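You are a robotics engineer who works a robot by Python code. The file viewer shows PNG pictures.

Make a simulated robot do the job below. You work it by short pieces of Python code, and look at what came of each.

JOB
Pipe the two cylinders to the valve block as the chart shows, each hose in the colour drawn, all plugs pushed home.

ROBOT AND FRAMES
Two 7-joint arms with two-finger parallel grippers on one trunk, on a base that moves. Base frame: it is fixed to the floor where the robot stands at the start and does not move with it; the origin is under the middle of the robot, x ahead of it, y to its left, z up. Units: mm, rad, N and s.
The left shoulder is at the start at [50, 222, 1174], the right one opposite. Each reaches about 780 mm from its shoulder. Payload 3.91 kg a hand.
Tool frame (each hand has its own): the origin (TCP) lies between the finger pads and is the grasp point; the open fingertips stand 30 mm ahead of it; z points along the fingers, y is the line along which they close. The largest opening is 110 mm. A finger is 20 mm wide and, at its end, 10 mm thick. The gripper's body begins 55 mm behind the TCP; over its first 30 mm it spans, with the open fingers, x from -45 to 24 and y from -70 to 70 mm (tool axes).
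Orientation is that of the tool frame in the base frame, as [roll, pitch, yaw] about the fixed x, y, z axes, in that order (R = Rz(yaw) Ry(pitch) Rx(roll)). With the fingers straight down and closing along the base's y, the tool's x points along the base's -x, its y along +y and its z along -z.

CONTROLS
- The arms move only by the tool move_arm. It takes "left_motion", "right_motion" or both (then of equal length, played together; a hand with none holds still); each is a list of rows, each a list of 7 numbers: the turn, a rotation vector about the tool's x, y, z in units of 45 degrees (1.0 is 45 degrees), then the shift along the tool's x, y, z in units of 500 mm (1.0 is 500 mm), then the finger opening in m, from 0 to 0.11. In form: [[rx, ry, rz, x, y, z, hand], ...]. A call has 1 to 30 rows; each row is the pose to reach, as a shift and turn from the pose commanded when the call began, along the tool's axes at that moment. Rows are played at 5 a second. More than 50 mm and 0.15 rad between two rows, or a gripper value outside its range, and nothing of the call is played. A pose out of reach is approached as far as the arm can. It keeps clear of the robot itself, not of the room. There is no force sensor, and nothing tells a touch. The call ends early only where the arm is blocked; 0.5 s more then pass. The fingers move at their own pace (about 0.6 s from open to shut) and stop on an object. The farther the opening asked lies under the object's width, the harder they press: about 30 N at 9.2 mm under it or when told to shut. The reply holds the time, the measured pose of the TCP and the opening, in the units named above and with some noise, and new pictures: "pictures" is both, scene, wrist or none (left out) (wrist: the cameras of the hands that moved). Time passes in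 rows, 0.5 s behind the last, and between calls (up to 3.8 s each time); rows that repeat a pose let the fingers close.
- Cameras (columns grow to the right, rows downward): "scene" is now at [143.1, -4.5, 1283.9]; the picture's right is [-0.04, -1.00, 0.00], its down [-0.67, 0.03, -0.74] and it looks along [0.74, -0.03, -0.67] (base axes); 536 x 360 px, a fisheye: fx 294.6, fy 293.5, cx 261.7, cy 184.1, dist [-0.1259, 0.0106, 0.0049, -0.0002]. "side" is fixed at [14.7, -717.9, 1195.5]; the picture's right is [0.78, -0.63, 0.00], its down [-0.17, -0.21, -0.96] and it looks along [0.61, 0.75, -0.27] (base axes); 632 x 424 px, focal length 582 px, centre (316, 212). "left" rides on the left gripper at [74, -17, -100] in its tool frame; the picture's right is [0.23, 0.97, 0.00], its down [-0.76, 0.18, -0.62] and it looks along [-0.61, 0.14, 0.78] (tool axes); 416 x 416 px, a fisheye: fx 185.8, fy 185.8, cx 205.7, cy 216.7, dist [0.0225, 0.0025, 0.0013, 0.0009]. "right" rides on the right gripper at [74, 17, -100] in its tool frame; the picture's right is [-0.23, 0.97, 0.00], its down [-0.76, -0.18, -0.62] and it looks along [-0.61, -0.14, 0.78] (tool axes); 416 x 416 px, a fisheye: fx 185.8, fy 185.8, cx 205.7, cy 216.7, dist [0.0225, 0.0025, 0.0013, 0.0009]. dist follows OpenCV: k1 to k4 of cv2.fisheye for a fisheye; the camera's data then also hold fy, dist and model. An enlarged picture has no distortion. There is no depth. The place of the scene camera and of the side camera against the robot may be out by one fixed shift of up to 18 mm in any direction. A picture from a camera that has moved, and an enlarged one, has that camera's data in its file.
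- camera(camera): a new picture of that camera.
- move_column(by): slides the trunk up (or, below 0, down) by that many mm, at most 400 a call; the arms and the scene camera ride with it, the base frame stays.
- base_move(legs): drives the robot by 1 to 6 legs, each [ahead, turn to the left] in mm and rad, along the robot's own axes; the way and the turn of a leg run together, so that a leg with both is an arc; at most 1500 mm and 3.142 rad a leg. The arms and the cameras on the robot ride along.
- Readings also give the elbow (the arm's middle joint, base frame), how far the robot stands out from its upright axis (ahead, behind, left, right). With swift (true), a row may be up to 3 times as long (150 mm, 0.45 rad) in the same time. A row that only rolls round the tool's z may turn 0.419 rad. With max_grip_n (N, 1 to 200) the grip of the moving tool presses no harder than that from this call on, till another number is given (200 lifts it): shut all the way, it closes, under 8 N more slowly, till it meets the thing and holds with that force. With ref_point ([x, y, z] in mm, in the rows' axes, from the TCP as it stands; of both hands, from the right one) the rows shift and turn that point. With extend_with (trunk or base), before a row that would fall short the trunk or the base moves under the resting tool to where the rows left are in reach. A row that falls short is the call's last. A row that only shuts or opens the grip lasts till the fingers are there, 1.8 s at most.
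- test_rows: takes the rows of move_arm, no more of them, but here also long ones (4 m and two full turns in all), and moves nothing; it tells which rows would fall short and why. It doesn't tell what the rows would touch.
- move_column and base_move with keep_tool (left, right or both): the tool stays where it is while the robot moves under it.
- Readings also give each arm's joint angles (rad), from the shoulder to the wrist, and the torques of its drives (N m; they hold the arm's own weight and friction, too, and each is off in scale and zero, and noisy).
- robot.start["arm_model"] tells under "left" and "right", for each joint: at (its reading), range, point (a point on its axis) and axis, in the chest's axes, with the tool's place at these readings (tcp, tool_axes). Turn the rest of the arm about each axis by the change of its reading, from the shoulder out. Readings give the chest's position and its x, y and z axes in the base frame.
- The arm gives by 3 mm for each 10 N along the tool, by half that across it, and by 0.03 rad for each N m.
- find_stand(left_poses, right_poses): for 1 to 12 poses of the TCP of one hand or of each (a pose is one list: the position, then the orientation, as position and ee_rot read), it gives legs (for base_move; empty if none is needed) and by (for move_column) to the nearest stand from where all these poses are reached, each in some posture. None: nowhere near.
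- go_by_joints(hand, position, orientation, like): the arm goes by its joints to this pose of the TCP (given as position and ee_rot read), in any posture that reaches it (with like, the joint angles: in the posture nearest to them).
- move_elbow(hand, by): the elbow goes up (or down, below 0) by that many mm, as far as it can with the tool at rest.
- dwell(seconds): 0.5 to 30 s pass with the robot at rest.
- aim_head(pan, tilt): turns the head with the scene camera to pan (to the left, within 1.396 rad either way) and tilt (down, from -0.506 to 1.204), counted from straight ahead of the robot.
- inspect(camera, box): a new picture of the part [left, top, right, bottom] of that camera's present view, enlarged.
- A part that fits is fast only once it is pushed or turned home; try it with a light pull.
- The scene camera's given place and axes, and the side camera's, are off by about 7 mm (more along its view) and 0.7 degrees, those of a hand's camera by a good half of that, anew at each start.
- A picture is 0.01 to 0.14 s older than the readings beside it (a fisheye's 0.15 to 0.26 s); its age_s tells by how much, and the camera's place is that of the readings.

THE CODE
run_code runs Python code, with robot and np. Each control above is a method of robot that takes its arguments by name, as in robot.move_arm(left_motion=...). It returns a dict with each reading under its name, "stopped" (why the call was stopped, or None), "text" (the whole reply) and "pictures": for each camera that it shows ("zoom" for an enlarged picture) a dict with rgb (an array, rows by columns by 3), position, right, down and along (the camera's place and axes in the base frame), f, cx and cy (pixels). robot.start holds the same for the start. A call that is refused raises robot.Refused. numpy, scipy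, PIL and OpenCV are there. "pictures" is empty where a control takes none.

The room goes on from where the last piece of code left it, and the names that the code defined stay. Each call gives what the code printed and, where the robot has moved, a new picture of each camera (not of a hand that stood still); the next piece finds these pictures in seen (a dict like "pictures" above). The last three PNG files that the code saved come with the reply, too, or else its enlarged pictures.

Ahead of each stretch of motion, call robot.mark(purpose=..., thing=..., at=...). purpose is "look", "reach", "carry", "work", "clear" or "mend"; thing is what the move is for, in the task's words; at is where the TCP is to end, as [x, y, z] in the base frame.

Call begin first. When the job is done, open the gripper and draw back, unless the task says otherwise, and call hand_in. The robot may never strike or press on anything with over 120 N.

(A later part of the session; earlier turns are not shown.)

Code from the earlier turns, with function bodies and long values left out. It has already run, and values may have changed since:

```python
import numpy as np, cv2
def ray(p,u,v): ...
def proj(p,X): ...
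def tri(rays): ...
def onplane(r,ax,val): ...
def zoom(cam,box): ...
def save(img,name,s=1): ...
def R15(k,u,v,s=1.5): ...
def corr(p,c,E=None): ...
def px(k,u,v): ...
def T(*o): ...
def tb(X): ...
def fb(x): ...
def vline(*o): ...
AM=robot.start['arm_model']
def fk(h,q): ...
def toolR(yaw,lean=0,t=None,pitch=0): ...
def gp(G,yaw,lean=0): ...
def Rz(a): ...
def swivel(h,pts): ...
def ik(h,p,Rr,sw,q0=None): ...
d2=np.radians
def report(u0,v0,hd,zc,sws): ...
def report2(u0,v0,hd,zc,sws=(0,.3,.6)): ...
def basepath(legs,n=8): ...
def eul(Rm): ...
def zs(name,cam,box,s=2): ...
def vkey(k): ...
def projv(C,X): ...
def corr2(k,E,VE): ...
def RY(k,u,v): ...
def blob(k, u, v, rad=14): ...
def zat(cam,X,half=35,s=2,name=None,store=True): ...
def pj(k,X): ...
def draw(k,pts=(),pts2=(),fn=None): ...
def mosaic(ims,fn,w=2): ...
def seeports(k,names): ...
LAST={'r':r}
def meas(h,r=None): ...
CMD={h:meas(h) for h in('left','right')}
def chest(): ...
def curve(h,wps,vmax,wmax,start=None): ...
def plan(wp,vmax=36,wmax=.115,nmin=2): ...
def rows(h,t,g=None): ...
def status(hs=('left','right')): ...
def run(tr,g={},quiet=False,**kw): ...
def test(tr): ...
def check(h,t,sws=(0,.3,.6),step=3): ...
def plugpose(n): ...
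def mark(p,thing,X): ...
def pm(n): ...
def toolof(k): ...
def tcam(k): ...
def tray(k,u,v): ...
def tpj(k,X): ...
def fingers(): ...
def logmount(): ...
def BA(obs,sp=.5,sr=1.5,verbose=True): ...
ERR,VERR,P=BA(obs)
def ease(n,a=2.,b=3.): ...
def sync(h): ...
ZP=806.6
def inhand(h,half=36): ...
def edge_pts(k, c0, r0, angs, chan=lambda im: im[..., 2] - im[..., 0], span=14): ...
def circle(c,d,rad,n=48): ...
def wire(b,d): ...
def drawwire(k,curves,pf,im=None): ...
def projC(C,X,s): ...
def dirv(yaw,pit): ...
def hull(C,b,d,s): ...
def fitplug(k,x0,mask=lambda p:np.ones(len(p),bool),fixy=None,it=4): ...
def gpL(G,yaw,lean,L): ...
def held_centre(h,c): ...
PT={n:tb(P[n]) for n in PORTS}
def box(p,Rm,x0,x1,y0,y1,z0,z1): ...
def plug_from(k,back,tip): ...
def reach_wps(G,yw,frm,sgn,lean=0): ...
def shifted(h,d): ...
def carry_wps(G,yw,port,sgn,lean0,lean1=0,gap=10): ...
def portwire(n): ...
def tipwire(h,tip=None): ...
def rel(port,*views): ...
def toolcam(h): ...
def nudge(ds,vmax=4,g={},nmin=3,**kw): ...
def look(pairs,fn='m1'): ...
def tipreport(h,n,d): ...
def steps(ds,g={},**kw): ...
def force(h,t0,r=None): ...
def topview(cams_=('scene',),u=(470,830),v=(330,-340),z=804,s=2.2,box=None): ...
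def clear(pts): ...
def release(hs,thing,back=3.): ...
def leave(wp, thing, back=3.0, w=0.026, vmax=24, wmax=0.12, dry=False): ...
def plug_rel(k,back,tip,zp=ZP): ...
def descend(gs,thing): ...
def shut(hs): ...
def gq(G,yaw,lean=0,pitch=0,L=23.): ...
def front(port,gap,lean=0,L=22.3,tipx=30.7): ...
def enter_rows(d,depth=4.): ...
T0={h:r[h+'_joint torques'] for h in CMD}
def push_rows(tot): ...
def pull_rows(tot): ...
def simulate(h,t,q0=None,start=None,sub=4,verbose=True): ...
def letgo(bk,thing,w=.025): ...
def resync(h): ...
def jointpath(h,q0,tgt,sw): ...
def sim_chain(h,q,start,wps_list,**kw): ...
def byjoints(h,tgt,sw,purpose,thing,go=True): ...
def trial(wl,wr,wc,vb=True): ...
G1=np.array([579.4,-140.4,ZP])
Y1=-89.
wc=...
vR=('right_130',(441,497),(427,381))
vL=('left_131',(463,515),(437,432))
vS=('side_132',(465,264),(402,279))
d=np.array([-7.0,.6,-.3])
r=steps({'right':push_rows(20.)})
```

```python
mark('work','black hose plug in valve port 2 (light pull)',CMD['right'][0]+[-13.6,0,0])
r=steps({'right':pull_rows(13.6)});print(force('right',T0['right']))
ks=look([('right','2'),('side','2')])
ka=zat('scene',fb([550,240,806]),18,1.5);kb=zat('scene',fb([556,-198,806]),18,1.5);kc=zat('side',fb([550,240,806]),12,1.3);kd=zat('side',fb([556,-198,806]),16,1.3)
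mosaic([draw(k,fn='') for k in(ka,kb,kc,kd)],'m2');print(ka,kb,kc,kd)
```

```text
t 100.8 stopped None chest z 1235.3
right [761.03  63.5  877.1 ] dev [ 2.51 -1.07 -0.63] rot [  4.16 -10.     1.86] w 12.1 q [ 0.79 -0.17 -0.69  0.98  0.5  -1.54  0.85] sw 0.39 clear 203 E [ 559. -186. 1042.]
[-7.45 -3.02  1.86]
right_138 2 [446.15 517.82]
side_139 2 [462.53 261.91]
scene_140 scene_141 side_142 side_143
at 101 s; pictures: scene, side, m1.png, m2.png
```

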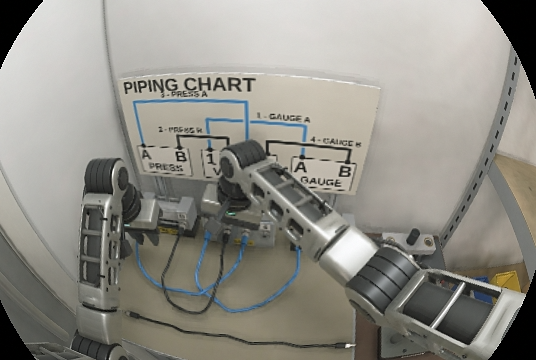

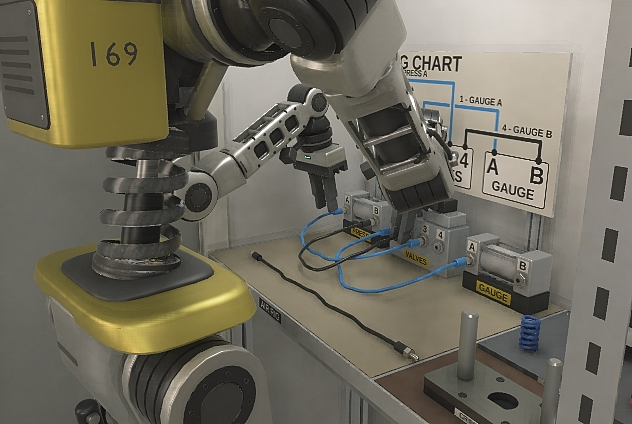

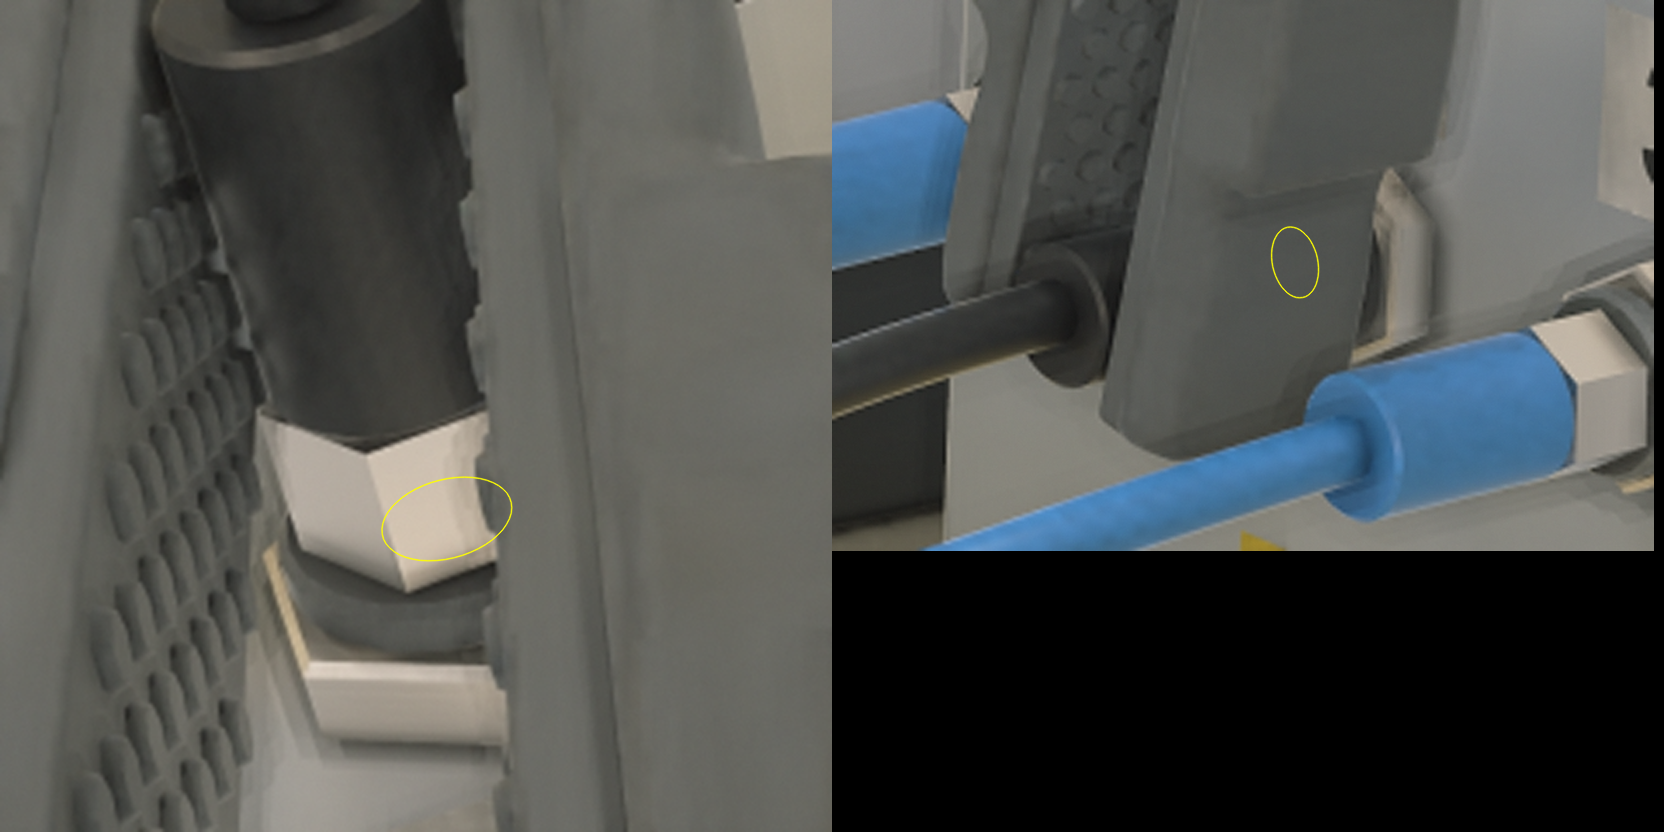

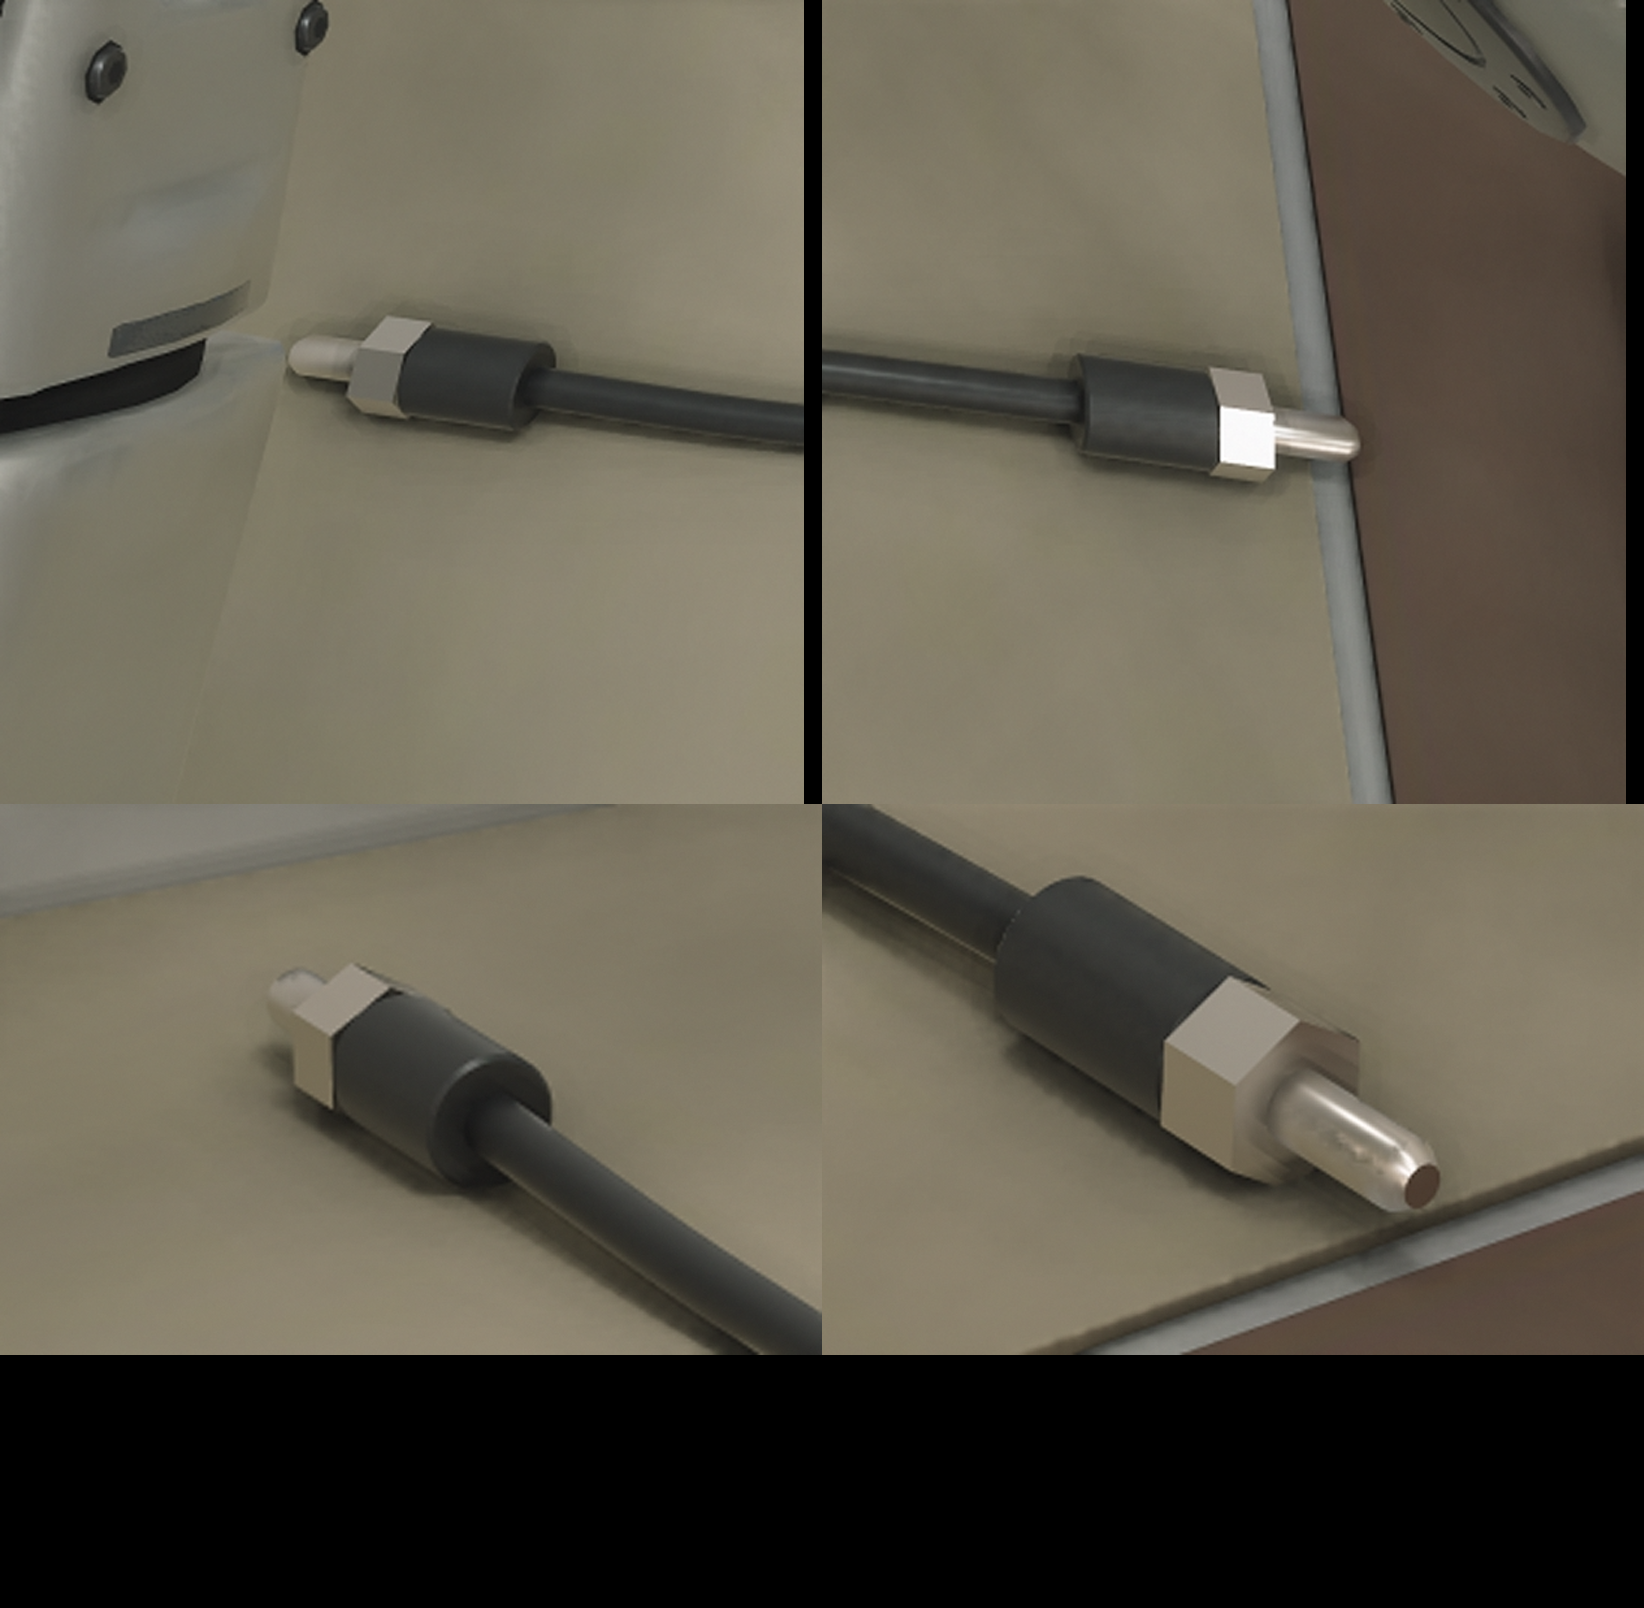

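```python
GL,yL=plug_from('scene_140',(531,386),(291,356));print(GL,np.degrees(yL))
GRr,yR=plug_from('scene_141',(257,402),(536,440));print(GRr,np.degrees(yR))
print(plug_from('side_142',(489,1120-804),(287,990-804)));print(plug_from('side_143',(1050-822,955-804),(1422-822,1186-804)))
YL,YR=np.degrees(yL),np.degrees(yR)
sv=dict(CMD)
CMD['right']=shifted('right',[3,0,0])
wr=[(CMD['right'][0]+[-4,-3,16],CMD['right'][1]),gq([730,40,888],-5,13,-3),gq([655,-95,872],-48,13,-9),gq(GRr+[0,0,22],YR,6,0)]
tr=plan({'right':wr},vmax=34,wmax=.12);print(len(tr['right']));qr=simulate('right',tr['right']);print(qr)
CMD.update(sv)
tl=gq(GL+[0,0,30],YL,-7,0)
q1=jointpath('left',np.array(LAST['r']['left_joint angles']),tl,0.0)
```

```text
[549.66 221.94 806.6 ] [548.47 263.82 806.6 ] 41.89477271893453
[549.35 232.88 806.6 ] 91.63420867752012
[ 556.14 -178.16  806.6 ] [ 556.95 -220.    806.6 ] 41.84355107465962
[ 556.35 -189.08  806.6 ] -88.89096604276637
[549.76 223.09 806.6 ] [549.36 264.64 806.6 ] 41.553915971635945
(array([549.66, 233.87, 806.6 ]), np.float64(1.5805000515375927))
[ 554.97 -177.54  806.6 ] [ 556.14 -219.25  806.6 ] 41.72051420183048
(array([ 555.27, -188.4 ,  806.6 ]), np.float64(-1.5427035515964471))
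17
right sw/margin/clear: 0.39/0.22/203 0.37/0.28/203 0.35/0.21/202 0.31/0.16/196 0.27/0.11/177 0.21/0.09/163 0.14/0.09/163 0.08/0.11/178 0.06/0.12/183 E [ 304. -337.  946.]
[-0.27  0.15 -0.35  2.28 -0.01 -1.88  2.1 ]
target q [-0.1  -0.02  0.15  2.14  0.04 -1.92  1.29] err 0.0 margin 0.09
  tip [701. 221. 881.] elbow [398. 183. 963.] in chest axes [ 170.  235. -273.] clear 92
  tip [681. 222. 870.] elbow [381. 178. 955.] in chest axes [ 153.  233. -280.] clear 93
  tip [661. 222. 861.] elbow [363. 173. 949.] in chest axes [ 134.  231. -286.] clear 94
  tip [640. 224. 852.] elbow [345. 167. 944.] in chest axes [ 116.  229. -291.] clear 93
  tip [618. 225. 845.] elbow [327. 162. 941.] in chest axes [  97.  227. -295.] clear 91
  tip [596. 228. 838.] elbow [308. 157. 938.] in chest axes [  78.  225. -297.] clear 88
  tip [573. 230. 833.] elbow [290. 152. 937.] in chest axes [  59.  223. -298.] clear 84
  tip [550. 233. 830.] elbow [271. 146. 937.] in chest axes [  39.  221. -298.] clear 78
at 101 s; pictures: none, as the robot has not moved
```

```python
def carrywp(GL,YL,GRr,YR):
    wl=[gq(GL+[3,-2,20],YL,-4,0),gq([615,185,872],72,-15,-6),gq([672,90,890],38,-8,-10),gq([712,10,882],10,2,-5),gpL(PT['4']+[-48,1,5],0,d2(4),22.3),front('4',7,4)]
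    wr=[gq(GRr+[3,0,20],YR,5,0),gq([610,-186,858],-70,14,-6),gq([665,-184,868],-38,10,-11),gq([708,-185,866],-10,3,-7),gpL(PT['GB']+[-48,0,3],0,0,22.3),front('GB',7,0)]
    return {'left':wl,'right':wr}
sv=dict(CMD);c,Rc=chest()
for sw in (0.0,-0.12):
    CMD['left']=gpL(GL,yL,0,22.);CMD['right']=gpL(GRr,yR,0,22.)
    ql,e,m=ik('left',Rc.T@(CMD['left'][0]-c),Rc.T@CMD['left'][1],sw,q1);print('pick',ql,m)
    tc=plan(carrywp(GL,YL,GRr,YR),vmax=28,wmax=.11);print(len(tc['left']))
    print(simulate('left',tc['left'],ql))
qq,e,m=ik('right',Rc.T@(CMD['right'][0]-c),Rc.T@CMD['right'][1],.06,qr);print(qq,m)
print(simulate('right',tc['right'],qq))
print([round(float(np.linalg.norm(a[0]-b[0]))) for a,b in zip(tc['left'],tc['right'])])
CMD.update(sv)
```

```text
pick [-0.05 -0.01  0.13  1.98 -0.   -1.93  1.3 ] 0.080204178162812
19
left sw/margin/clear: -0.00/0.08/83 -0.01/0.10/90 0.01/0.15/107 0.04/0.12/118 0.07/0.08/124 0.11/0.06/124 0.15/0.05/134 0.20/0.06/144 0.25/0.14/149 0.26/0.18/150 E [ 488.  108. 1024.]
[ 0.69 -0.22 -0.63  1.11  0.18 -1.82  0.49]
pick [-0.04 -0.1   0.2   1.98 -0.1  -1.92  1.19] 0.08537681631247951
19
left sw/margin/clear: -0.12/0.08/87 -0.13/0.10/101 -0.11/0.15/121 -0.08/0.12/137 -0.04/0.08/147 -0.00/0.06/149 0.04/0.05/152 0.10/0.06/155 0.14/0.13/156 0.15/0.13/156 E [ 482.   95. 1022.]
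[ 0.66 -0.27 -0.54  1.11  0.08 -1.83  0.43]
[-0.23  0.12 -0.31  2.17  0.05 -1.91  2.07] 0.10107143746821512
right sw/margin/clear: 0.06/0.10/186 0.09/0.13/175 0.22/0.14/143 0.32/0.13/122 0.42/0.14/108 0.50/0.18/98 0.58/0.18/93 0.63/0.17/100 0.66/0.13/124 0.66/0.16/130 E [ 527. -369. 1004.]
[ 0.52  0.41 -0.58  1.63  0.63 -1.85  0.75]
[422, 419, 408, 393, 377, 361, 344, 325, 306, 287, 268, 249, 230, 212, 196, 182, 175, 174, 174]
at 101 s; pictures: none, as the robot has not moved
```

```python
def elb(h,t,q0,start):
    q=np.array(q0,float);prev=start;out=[]
    for w in t:
        q=simulate(h,[w],q,prev,verbose=False);prev=w;pts=fk(h,q)[2];lo,hi=np.array(AM[h]['range']).T
        out.append(np.r_[pts[3][0],abs(pts[3][1]),pts[3][2],q[0],q[1],swivel(h,pts),np.min(np.minimum(q-lo,hi-q)),clear(pts@Rc.T+c)])
    return np.array(out),q
np.set_printoptions(precision=2,suppress=True,linewidth=150)
sv=dict(CMD)
CMD['right']=gpL(G1,d2(Y1),0,22.);t_old=plan({'right':wc},vmax=28,wmax=.11)['right']
o,q=elb('right',t_old+[(wc[-1][0]+[21,0,0],wc[-1][1])],[-0.1,0.03,-0.41,2.03,-0.01,-1.93,2.13],CMD['right']);print(o[1::2])
def carrywp(GL,YL,GRr,YR):
    wl=[gq(GL+[3,-2,20],YL,-4,0),gq([615,185,872],70,-15,-7),gq([672,90,890],36,-9,-13),gq([712,10,882],9,-1,-8),gpL(PT['4']+[-48,1,5],0,d2(1),22.3),front('4',7,2)]
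    wr=[gq(GRr+[3,0,20],YR,5,0),gq([610,-186,858],-70,14,-6),gq([665,-184,868],-38,10,-11),gq([708,-185,866],-10,3,-7),gpL(PT['GB']+[-48,0,3],0,0,22.3),front('GB',7,0)]
    return {'left':wl,'right':wr}
CMD['left']=gpL(GL,yL,0,22.);CMD['right']=gpL(GRr,yR,0,22.)
W=carrywp(GL,YL,GRr,YR);tc=plan(W,vmax=28,wmax=.11)
for sw in (.05,.1):
    ql,e,m=ik('left',Rc.T@(CMD['left'][0]-c),Rc.T@CMD['left'][1],sw,q1);print('pick',ql,m,clear(fk('left',ql)[2]@Rc.T+c))
    o,q=elb('left',tc['left']+[(W['left'][-1][0]+[21,0,0],W['left'][-1][1])],ql,CMD['left']);print(o[1::2])
CMD.update(sv)
```

```text
[[  37.43  226.29 -297.99   -0.1     0.04   -0.01    0.07  201.06]
 [  64.47  236.63 -297.58   -0.01    0.08    0.08    0.08  187.71]
 [ 103.1   243.14 -292.77    0.12    0.11    0.18    0.1   183.44]
 [ 135.94  241.56 -284.98    0.24    0.1     0.24    0.11  190.63]
 [ 166.    236.49 -274.44    0.35    0.09    0.29    0.15  197.71]
 [ 192.22  227.59 -262.14    0.44    0.06    0.33    0.2   201.04]
 [ 218.1   208.94 -246.05    0.55   -0.      0.36    0.26  203.32]
 [ 246.32  179.78 -220.53    0.68   -0.1     0.38    0.3   203.32]
 [ 259.5   162.36 -203.72    0.75   -0.16    0.39    0.24  203.32]
 [ 272.13  156.06 -187.77    0.82   -0.18    0.41    0.22  203.32]]
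pick [-0.06  0.03  0.1   1.98  0.04 -1.93  1.34] 0.08109003898766343 77.85619485471311
[[  46.4   231.79 -298.09   -0.08    0.02    0.04    0.08   78.58]
 [  51.48  234.45 -298.01   -0.06    0.04    0.05    0.13   90.87]
 [  74.21  240.8  -296.7     0.01    0.07    0.08    0.16  101.69]
 [ 101.08  240.22 -293.3     0.11    0.08    0.11    0.13  109.27]
 [ 128.3   234.07 -287.56    0.2     0.06    0.14    0.11  112.07]
 [ 155.19  223.13 -279.09    0.3     0.03    0.18    0.12  111.07]
 [ 184.98  204.07 -265.35    0.41   -0.03    0.21    0.11  122.08]
 [ 214.79  182.02 -245.34    0.54   -0.1     0.25    0.12  135.56]
 [ 241.91  159.46 -219.53    0.66   -0.17    0.28    0.16  144.27]
 [ 248.67  153.46 -211.58    0.7    -0.19    0.29    0.2   146.36]]
pick [-0.06  0.07  0.07  1.98  0.08 -1.92  1.39] 0.08376309015176076 72.56358039791478
[[  45.28  243.94 -297.43   -0.08    0.07    0.09    0.08   74.16]
 [  51.39  246.98 -297.23   -0.06    0.08    0.1     0.13   85.21]
 [  75.64  252.86 -295.57    0.02    0.11    0.13    0.16   95.06]
 [ 103.79  251.36 -291.92    0.12    0.12    0.16    0.13  100.94]
 [ 132.02  244.08 -285.93    0.22    0.1     0.19    0.12  102.4 ]
 [ 159.48  231.98 -277.27    0.32    0.06    0.22    0.12  101.26]
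 [ 189.48  211.6  -263.42    0.43    0.      0.25    0.12  114.09]
 [ 219.05  188.25 -243.37    0.55   -0.07    0.29    0.12  130.48]
 [ 245.36  164.31 -217.82    0.68   -0.15    0.32    0.17  141.19]
 [ 251.87  157.91 -209.94    0.71   -0.18    0.33    0.2   143.55]]
at 101 s; pictures: none, as the robot has not moved
```

```python
def carrywp(GL,YL,GRr,YR):
    wl=[gq(GL+[3,-2,20],YL-3,-4,0),gq([600,190,868],55,-13,-11),gq([660,100,890],20,-6,-16),gq([710,12,882],4,-1,-9),gpL(PT['4']+[-48,1,5],0,0,22.3),front('4',7,1)]
    wr=[gq(GRr+[3,0,20],YR,5,0),gq([605,-184,856],-70,14,-6),gq([660,-183,868],-38,10,-11),gq([708,-185,866],-10,3,-7),gpL(PT['GB']+[-48,0,3],0,0,22.3),front('GB',7,0)]
    return {'left':wl,'right':wr}
sv=dict(CMD)
CMD['left']=gpL(GL,yL,0,22.);CMD['right']=gpL(GRr,yR,0,22.)
W=carrywp(GL,YL,GRr,YR);tc=plan(W,vmax=28,wmax=.11)
for sw in (.05,.09):
    ql,e,m=ik('left',Rc.T@(CMD['left'][0]-c),Rc.T@CMD['left'][1],sw,q1);print('pick',ql,m,clear(fk('left',ql)[2]@Rc.T+c))
    o,q=elb('left',tc['left']+[(W['left'][-1][0]+[21,0,0],W['left'][-1][1])],ql,CMD['left']);print(o[::-1][::2][::-1])
print([round(float(np.linalg.norm(a[0]-b[0]))) for a,b in zip(tc['left'],tc['right'])])
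CMD.update(sv)
```

```text
pick [-0.06  0.03  0.1   1.98  0.04 -1.93  1.34] 0.08109003898766343 77.85619485471311
[[  46.26  237.69 -297.84   -0.08    0.05    0.07    0.08   75.69]
 [  40.77  247.84 -297.02   -0.1     0.08    0.11    0.12   77.03]
 [  43.73  260.27 -295.76   -0.09    0.13    0.15    0.18   82.15]
 [  59.9   270.44 -294.17   -0.03    0.17    0.2     0.19   85.75]
 [  87.04  273.63 -291.45    0.06    0.19    0.23    0.16   88.55]
 [ 118.99  267.1  -286.68    0.17    0.18    0.25    0.14   89.18]
 [ 150.72  249.61 -279.4     0.29    0.12    0.27    0.14   89.19]
 [ 188.57  213.61 -263.98    0.43    0.01    0.26    0.13  112.18]
 [ 226.45  174.65 -235.72    0.59   -0.12    0.26    0.13  138.35]
 [ 246.57  155.48 -214.17    0.69   -0.19    0.27    0.2   145.62]
 [ 261.78  145.85 -195.65    0.77   -0.22    0.29    0.18  147.43]]
pick [-0.06  0.07  0.08  1.98  0.08 -1.92  1.38] 0.08308596399523327 73.62184202519863
[[  45.44  247.38 -297.16   -0.08    0.08    0.11    0.08   72.17]
 [  40.46  257.88 -295.97   -0.1     0.12    0.15    0.13   73.38]
 [  44.34  270.3  -294.31   -0.09    0.17    0.19    0.19   77.62]
 [  61.42  280.02 -292.38   -0.03    0.21    0.24    0.19   80.51]
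 [  89.41  282.41 -289.45    0.07    0.22    0.27    0.17   82.76]
 [ 122.03  274.86 -284.6     0.19    0.2     0.29    0.14   82.37]
 [ 154.15  256.36 -277.39    0.3     0.15    0.3     0.14   81.64]
 [ 192.08  219.17 -262.23    0.44    0.03    0.29    0.13  106.32]
 [ 229.44  179.   -234.3     0.6    -0.1     0.29    0.14  135.19]
 [ 249.03  158.99 -212.96    0.7    -0.17    0.31    0.2   143.4 ]
 [ 263.82  148.85 -194.57    0.78   -0.21    0.32    0.19  145.83]]
[422, 419, 414, 407, 399, 390, 382, 372, 361, 346, 330, 312, 293, 273, 249, 223, 201, 185, 177, 175, 175]
at 101 s; pictures: none, as the robot has not moved
```

```python
def carrywp(GL,YL,GRr,YR):
    wl=[gq(GL+[3,-2,20],YL,-4,0),gq([618,170,874],80,-16,-4),gq([668,70,890],50,-12,-11),gq([704,-2,880],16,-2,-9),gpL(PT['4']+[-49,0,5],d2(1),0,22.3),front('4',7,1)]
    wr=[gq(GRr+[3,0,20],YR,5,0),gq([615,-186,858],-72,14,-6),gq([665,-186,868],-42,10,-11),gq([706,-186,866],-12,3,-7),gpL(PT['GB']+[-48,0,3],0,0,22.3),front('GB',7,0)]
    return {'left':wl,'right':wr}
sv=dict(CMD)
CMD['left']=gpL(GL,yL,0,22.);CMD['right']=gpL(GRr,yR,0,22.)
W=carrywp(GL,YL,GRr,YR);tc=plan(W,vmax=28,wmax=.11)
for sw in (.05,.09):
    ql,e,m=ik('left',Rc.T@(CMD['left'][0]-c),Rc.T@CMD['left'][1],sw,q1);print('pick',ql,m,clear(fk('left',ql)[2]@Rc.T+c))
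    o,q=elb('left',tc['left']+[(W['left'][-1][0]+[21,0,0],W['left'][-1][1])],ql,CMD['left']);print(o[::-1][::2][::-1])
print([round(float(np.linalg.norm(a[0]-b[0]))) for a,b in zip(tc['left'],tc['right'])])
CMD.update(sv)
```

```text
pick [-0.06  0.03  0.1   1.98  0.04 -1.93  1.34] 0.08109003898766343 77.85619485471311
[[  50.3   233.85 -298.04   -0.07    0.03    0.05    0.08   77.87]
 [  48.69  226.34 -298.23   -0.07    0.01    0.02    0.1    89.96]
 [  72.14  216.54 -297.39    0.01   -0.01   -0.01    0.15  119.73]
 [  99.04  209.41 -293.93    0.1    -0.03    0.      0.12  137.48]
 [ 125.11  201.94 -287.94    0.19   -0.04    0.04    0.11  142.8 ]
 [ 149.01  193.85 -279.91    0.28   -0.06    0.08    0.12  140.62]
 [ 173.67  182.64 -268.51    0.37   -0.1     0.13    0.11  143.65]
 [ 198.76  173.57 -253.9     0.47   -0.13    0.19    0.12  144.39]
 [ 227.77  164.45 -232.43    0.6    -0.16    0.23    0.13  144.2 ]
 [ 245.87  154.78 -214.59    0.68   -0.19    0.27    0.19  146.09]
 [ 261.38  145.26 -195.85    0.77   -0.22    0.28    0.18  147.75]]
pick [-0.06  0.07  0.08  1.98  0.08 -1.92  1.38] 0.08308596399523327 73.62184202519863
[[  49.44  243.29 -297.52   -0.07    0.07    0.09    0.08   73.59]
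 [  48.15  236.33 -297.92   -0.07    0.04    0.06    0.11   86.34]
 [  73.18  226.34 -297.33    0.01    0.02    0.03    0.15  114.36]
 [ 101.47  218.44 -293.76    0.11    0.01    0.04    0.12  130.67]
 [ 128.57  210.02 -287.47    0.21   -0.01    0.08    0.11  134.56]
 [ 152.9   201.06 -279.15    0.29   -0.04    0.12    0.12  132.51]
 [ 177.72  188.95 -267.47    0.39   -0.07    0.17    0.11  137.41]
 [ 202.65  179.05 -252.58    0.49   -0.11    0.22    0.12  139.79]
 [ 230.97  169.09 -231.06    0.61   -0.14    0.27    0.14  141.06]
 [ 248.59  158.67 -213.27    0.7    -0.17    0.3     0.2   143.64]
 [ 263.63  148.57 -194.68    0.78   -0.21    0.32    0.19  145.98]]
[422, 418, 404, 381, 358, 338, 316, 293, 272, 254, 237, 220, 205, 193, 185, 181, 177, 176, 175, 175]
at 101 s; pictures: none, as the robot has not moved
```

```python
def carrywp(GL,YL,GRr,YR):
    wl=[gq(GL+[3,-2,20],YL,-4,0),gq([615,185,872],70,-15,-7),gq([672,92,890],36,-9,-13),gq([712,12,882],9,-2,-8),gpL(PT['4']+[-48,1,5],0,d2(-.5),22.3),front('4',7,0)]
    wr=[gq(GRr+[3,0,20],YR,5,0),gq([610,-186,858],-70,14,-6),gq([665,-184,868],-38,10,-11),gq([708,-185,866],-10,3,-7),gpL(PT['GB']+[-48,0,3],0,0,22.3),front('GB',7,0)]
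    return {'left':wl,'right':wr}
r=letgo({'right':3.},'black hose plug in valve port 2')
GRr=np.array([556.,-188.8,ZP]);YR=-88.7
wr=[shifted('right',[-4,-3,16]),gq([730,42,888],-5,13,-3),gq([655,-95,872],-48,13,-9),gq(GRr+[0,0,22],YR,6,0)]
tr=plan({'right':wr},vmax=34,wmax=.12);n=len(tr['right'])
mark('reach','right plug of the last black hose',wr[-1][0])
r=run(tr,{'right':[.025]*4+list(np.linspace(.025,.029,n-4))})
tl=gq(GL+[0,0,30],YL,-7,0)
q1=jointpath('left',np.array(LAST['r']['left_joint angles']),tl,0.10)
sv=dict(CMD);CMD['left']=tl
td=plan({'left':[gp(GL+[0,0,8],yL,0),gpL(GL,yL,0,22.)]},vmax=12,wmax=.06);print(simulate('left',td['left'],q1));CMD.update(sv)
```

```text
t 101.5 stopped None chest z 1235.2
right [761.26  63.33 877.3 ] dev [-0.26 -1.24 -0.43] rot [ 0.16 -5.    1.84] w 25.0 q [ 0.8  -0.18 -0.69  0.96  0.51 -1.54  0.85] sw 0.39 clear 204 E [ 561. -184. 1045.]
t 105.5 stopped None chest z 1235.0
right [ 551.04 -187.94  853.4 ] dev [-2.56  0.91  1.93] rot [-0.02  1.13 -1.06] w 29.1 q [-0.26  0.18 -0.38  2.29  0.01 -1.89  2.14] sw 0.09 clear 175 E [ 307. -341.  946.]
target q [-0.11  0.07  0.1   2.14  0.12 -1.91  1.38] err 0.0 margin 0.1
  tip [701. 222. 881.] elbow [398. 183. 962.] in chest axes [ 170.  235. -273.] clear 91
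  tip [681. 223. 870.] elbow [380. 181. 955.] in chest axes [ 152.  236. -280.] clear 90
  tip [660. 225. 860.] elbow [361. 180. 949.] in chest axes [ 133.  238. -286.] clear 88
  tip [638. 226. 851.] elbow [342. 178. 944.] in chest axes [ 114.  239. -291.] clear 85
  tip [617. 228. 844.] elbow [323. 176. 941.] in chest axes [  95.  241. -294.] clear 82
  tip [595. 230. 838.] elbow [303. 174. 938.] in chest axes [  75.  242. -297.] clear 78
  tip [573. 231. 833.] elbow [283. 172. 938.] in chest axes [  56.  243. -297.] clear 74
  tip [550. 233. 830.] elbow [264. 170. 938.] in chest axes [  36.  245. -297.] clear 69
left sw/margin/clear: 0.10/0.05/72 0.10/0.07/72 0.10/0.08/72 E [279. 174. 938.]
[-0.06  0.08  0.07  1.98  0.09 -1.92  1.39]
at 106 s; pictures: scene, right, side
```

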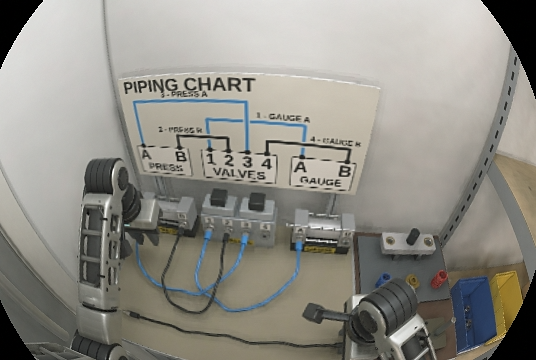

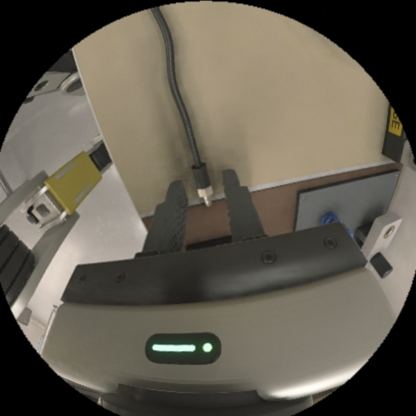

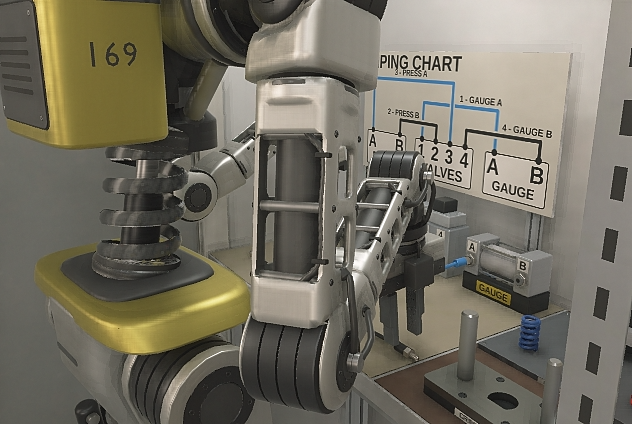

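```python
GL=np.array([549.5,233.2,ZP]);YL=91.2
tl=gq(GL+[0,0,28],YL,-6.5,0)
r=byjoints('left',tl,0.095,'reach','left plug of the last black hose')
ka=inhand('left',44);kb=inhand('right',44)
mosaic([draw(k,fn='') for k in(ka,kb)],'m1');print(ka,kb)
```

```text
target q [-0.11  0.07  0.11  2.13  0.11 -1.91  1.37] err 0.0 margin 0.09
  tip [701. 222. 881.] elbow [398. 183. 962.] in chest axes [ 170.  235. -273.] clear 91
  tip [681. 223. 869.] elbow [380. 181. 955.] in chest axes [ 152.  236. -280.] clear 90
  tip [660. 225. 859.] elbow [362. 179. 949.] in chest axes [ 134.  237. -286.] clear 88
  tip [639. 226. 850.] elbow [343. 177. 944.] in chest axes [ 115.  239. -291.] clear 86
  tip [617. 228. 843.] elbow [324. 176. 941.] in chest axes [  96.  240. -294.] clear 83
  tip [595. 230. 836.] elbow [304. 173. 939.] in chest axes [  76.  241. -296.] clear 79
  tip [573. 231. 831.] elbow [285. 171. 938.] in chest axes [  57.  243. -297.] clear 74
  tip [550. 233. 828.] elbow [265. 169. 938.] in chest axes [  37.  244. -297.] clear 70

t 107.7 stopped None chest z 1235.0
left [547.75 233.05 856.8 ] dev [ 0.85 -0.09 -0.65] rot [ 2.05 -2.1   4.28] w 24.9 q [-0.11  0.04  0.12  2.13  0.09 -1.91  1.34] sw 0.07 clear 73 E [266. 164. 938.]
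left_144 right_145
at 108 s; pictures: scene, left, side, m1.png
```

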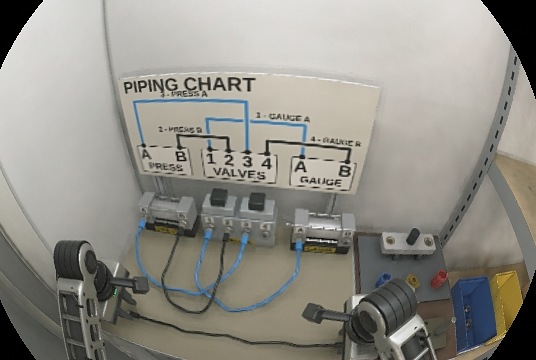

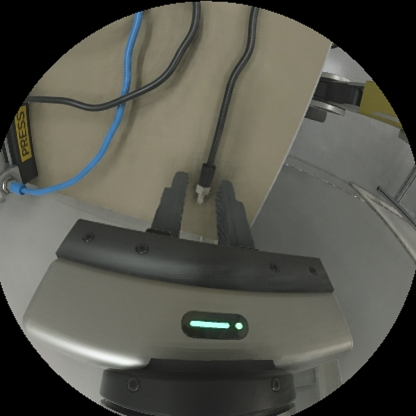

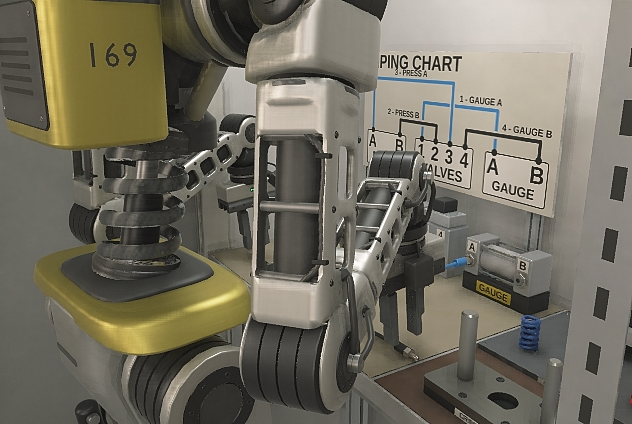

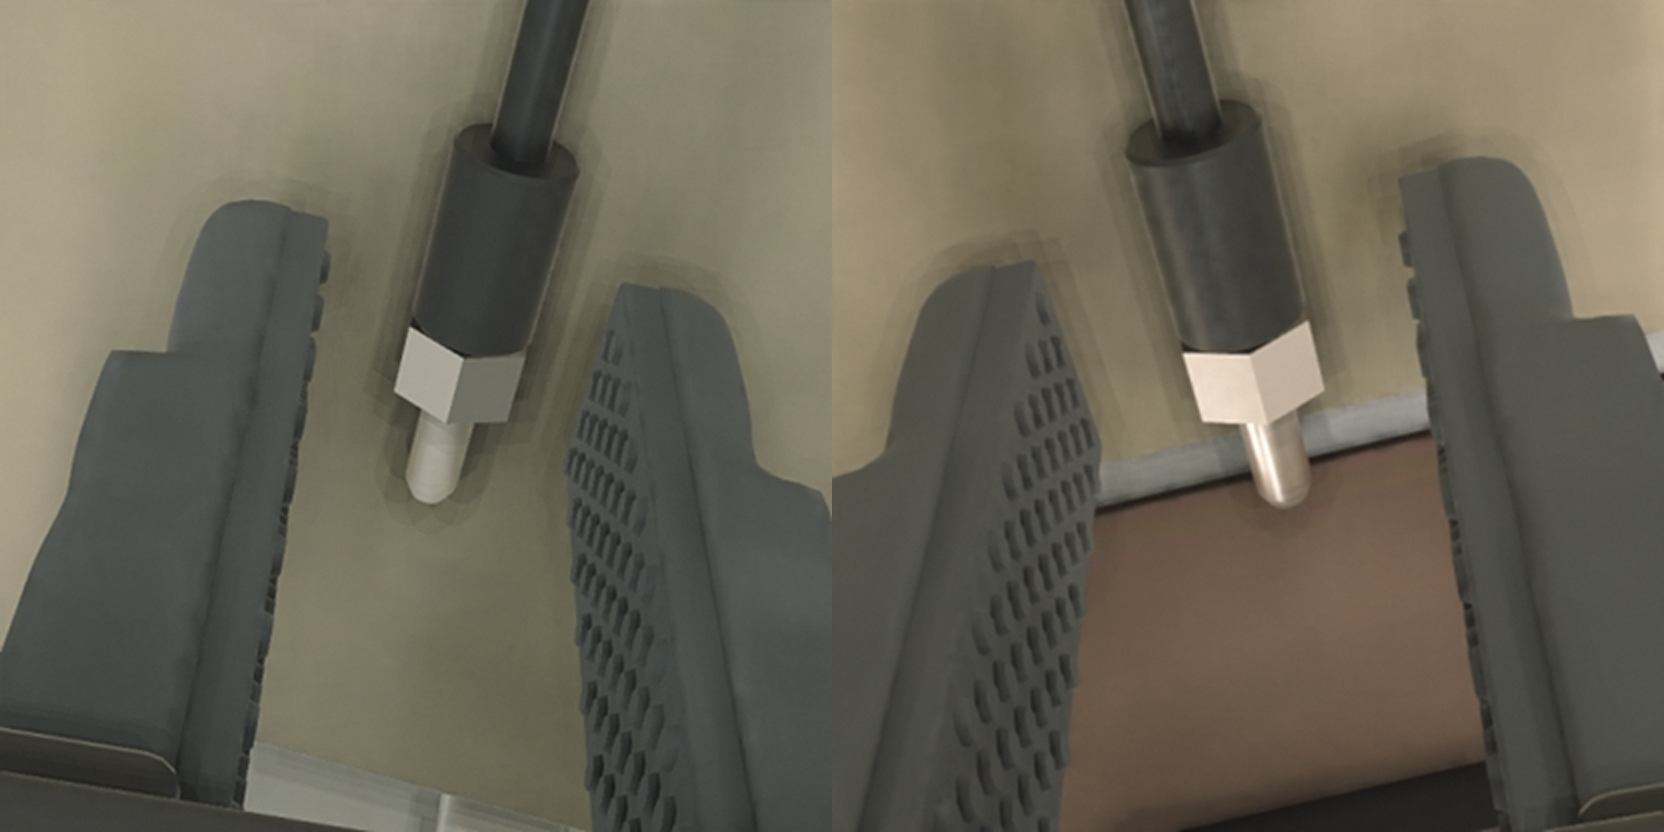

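```python
a=plug_rel('left_144',(517,152),(428,493));print(plug_from('left_144',(517,152),(428,493)))
b=plug_rel('right_145',(1193-832,135),(1286-832,498));print(plug_from('right_145',(1193-832,135),(1286-832,498)))
wp={'left':[gq(GL+[0,0,10],YL,-2.5,0),gpL(GL,d2(YL),0,22.)],'right':[gq(GRr+[0,0,9],YR,2,0),gpL(GRr,d2(YR),0,22.)]}
td=plan(wp,vmax=12,wmax=.06)
for h in td: print(elb(h,td[h],LAST['r'][h+'_joint angles'],CMD[h])[0])
```

```text
left G [548.95 233.24 806.6 ] yaw 91.1 len 41.5
[549.38 223.59 806.6 ] [548.53 264.9  806.6 ] 41.323374698552605
(array([549.16, 234.25, 806.6 ]), np.float64(1.5914586148311676))
right G [ 556.22 -188.4   806.6 ] yaw -89.5 len 40.9
[ 555.54 -178.91  806.6 ] [ 555.88 -220.15  806.6 ] 41.24193967309251
(array([ 555.63, -189.53,  806.6 ]), np.float64(-1.5624997346464784))
[[  38.99  237.04 -297.69   -0.1     0.04    0.07    0.09   72.72]
 [  43.49  237.56 -297.8    -0.09    0.04    0.07    0.09   74.16]
 [  48.44  238.02 -297.84   -0.07    0.05    0.07    0.08   75.64]
 [  50.88  238.21 -297.83   -0.06    0.05    0.07    0.08   75.81]
 [  51.36  238.24 -297.83   -0.06    0.05    0.07    0.08   75.86]]
[[  -6.16  268.55 -289.26   -0.26    0.18    0.1     0.12  174.68]
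 [  -1.19  266.09 -290.56   -0.24    0.17    0.1     0.1   174.69]
 [   2.27  264.39 -291.41   -0.23    0.16    0.1     0.1   174.8 ]
 [   3.39  263.82 -291.67   -0.22    0.16    0.11    0.1   174.87]
 [   3.57  263.73 -291.71   -0.22    0.16    0.11    0.1   174.88]]
at 108 s; pictures: none, as the robot has not moved
```

```python
GL=np.array([549.2,233.2,ZP]);YL=91.2;GRr=np.array([556.1,-188.5,ZP]);YR=-89.2
wp={'left':[gq(GL+[0,0,10],YL,-2.5,0),gpL(GL,d2(YL),0,22.)],'right':[gq(GRr+[0,0,9],YR,2,0),gpL(GRr,d2(YR),0,22.)]}
mark('reach','both plugs of the last black hose',wp['left'][-1][0])
r=run(plan(wp,vmax=12,wmax=.06))
if not r['stopped']: r=shut(['left','right'])
ka=inhand('left',36);kb=inhand('right',36)
mosaic([draw(k,fn='') for k in(ka,kb)],'m1');print(ka,kb)
W=carrywp(GL,YL,GRr,YR);tc=plan(W,vmax=28,wmax=.11)
for h in tc: print(elb(h,tc[h],LAST['r'][h+'_joint angles'],CMD[h])[0][::-1][::2][::-1])
```

```text
t 109.0 stopped None chest z 1235.1
left [548.69 233.58 829.1 ] dev [-0.51  0.38  0.5 ] rot [-2.01  0.55  3.28] w 25.3 q [-0.06  0.04  0.1   1.99  0.06 -1.93  1.35] sw 0.06 clear 76 E [281. 165. 939.]
right [ 555.04 -190.06  830.1 ] dev [-1.06 -1.56  1.5 ] rot [-6.01  0.31  3.67] w 29.3 q [-0.22  0.15 -0.34  2.17  0.07 -1.91  2.11] sw 0.10 clear 176 E [ 320. -335.  946.]
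t 109.6 stopped None chest z 1235.0
left [548.69 233.58 829.2 ] dev [-0.51  0.38  0.6 ] rot [-2.01  0.55  3.28] w 13.1 q [-0.06  0.04  0.1   1.99  0.06 -1.93  1.35] sw 0.06 clear 76 E [283. 163. 942.]
right [ 555.83 -188.35  831.1 ] dev [-0.27  0.15  2.5 ] rot [-6.02  1.5   2.66] w 12.8 q [-0.22  0.15 -0.34  2.17  0.07 -1.91  2.11] sw 0.10 clear 177 E [ 320. -335.  946.]
left_146 right_147
[[  49.22  236.93 -297.9    -0.07    0.04    0.06    0.08   76.28]
 [  45.77  234.97 -297.96   -0.08    0.04    0.05    0.1    82.94]
 [  64.34  241.79 -297.27   -0.02    0.07    0.08    0.16   97.5 ]
 [  92.91  243.36 -294.4     0.08    0.08    0.11    0.14  106.08]
 [ 121.8   238.78 -289.02    0.18    0.08    0.15    0.12  109.94]
 [ 150.21  228.78 -280.85    0.28    0.05    0.18    0.12  107.9 ]
 [ 180.66  210.68 -267.87    0.4    -0.      0.21    0.12  116.16]
 [ 211.86  187.6  -248.12    0.52   -0.08    0.25    0.12  132.08]
 [ 240.79  163.23 -221.54    0.66   -0.16    0.28    0.17  142.5 ]
 [ 247.49  157.8  -214.03    0.69   -0.18    0.28    0.21  144.26]]
[[   0.61  262.81 -291.35   -0.23    0.16    0.1     0.1   176.92]
 [   2.33  274.56 -289.76   -0.23    0.2     0.13    0.13  165.53]
 [  35.62  296.2  -288.6    -0.11    0.28    0.26    0.14  133.35]
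 [  65.75  310.74 -284.41   -0.01    0.33    0.36    0.14  113.64]
 [  91.61  325.22 -276.82    0.09    0.38    0.45    0.15  100.61]
 [ 113.83  338.25 -267.27    0.17    0.43    0.54    0.18   91.58]
 [ 138.55  346.64 -256.22    0.27    0.46    0.61    0.19   87.57]
 [ 167.02  347.94 -243.87    0.38    0.47    0.66    0.18   95.79]
 [ 198.61  338.73 -230.89    0.51    0.44    0.69    0.15  120.98]
 [ 204.8   335.67 -228.33    0.54    0.43    0.69    0.17  127.26]]
at 110 s; pictures: scene, right, left, side, m1.png
```

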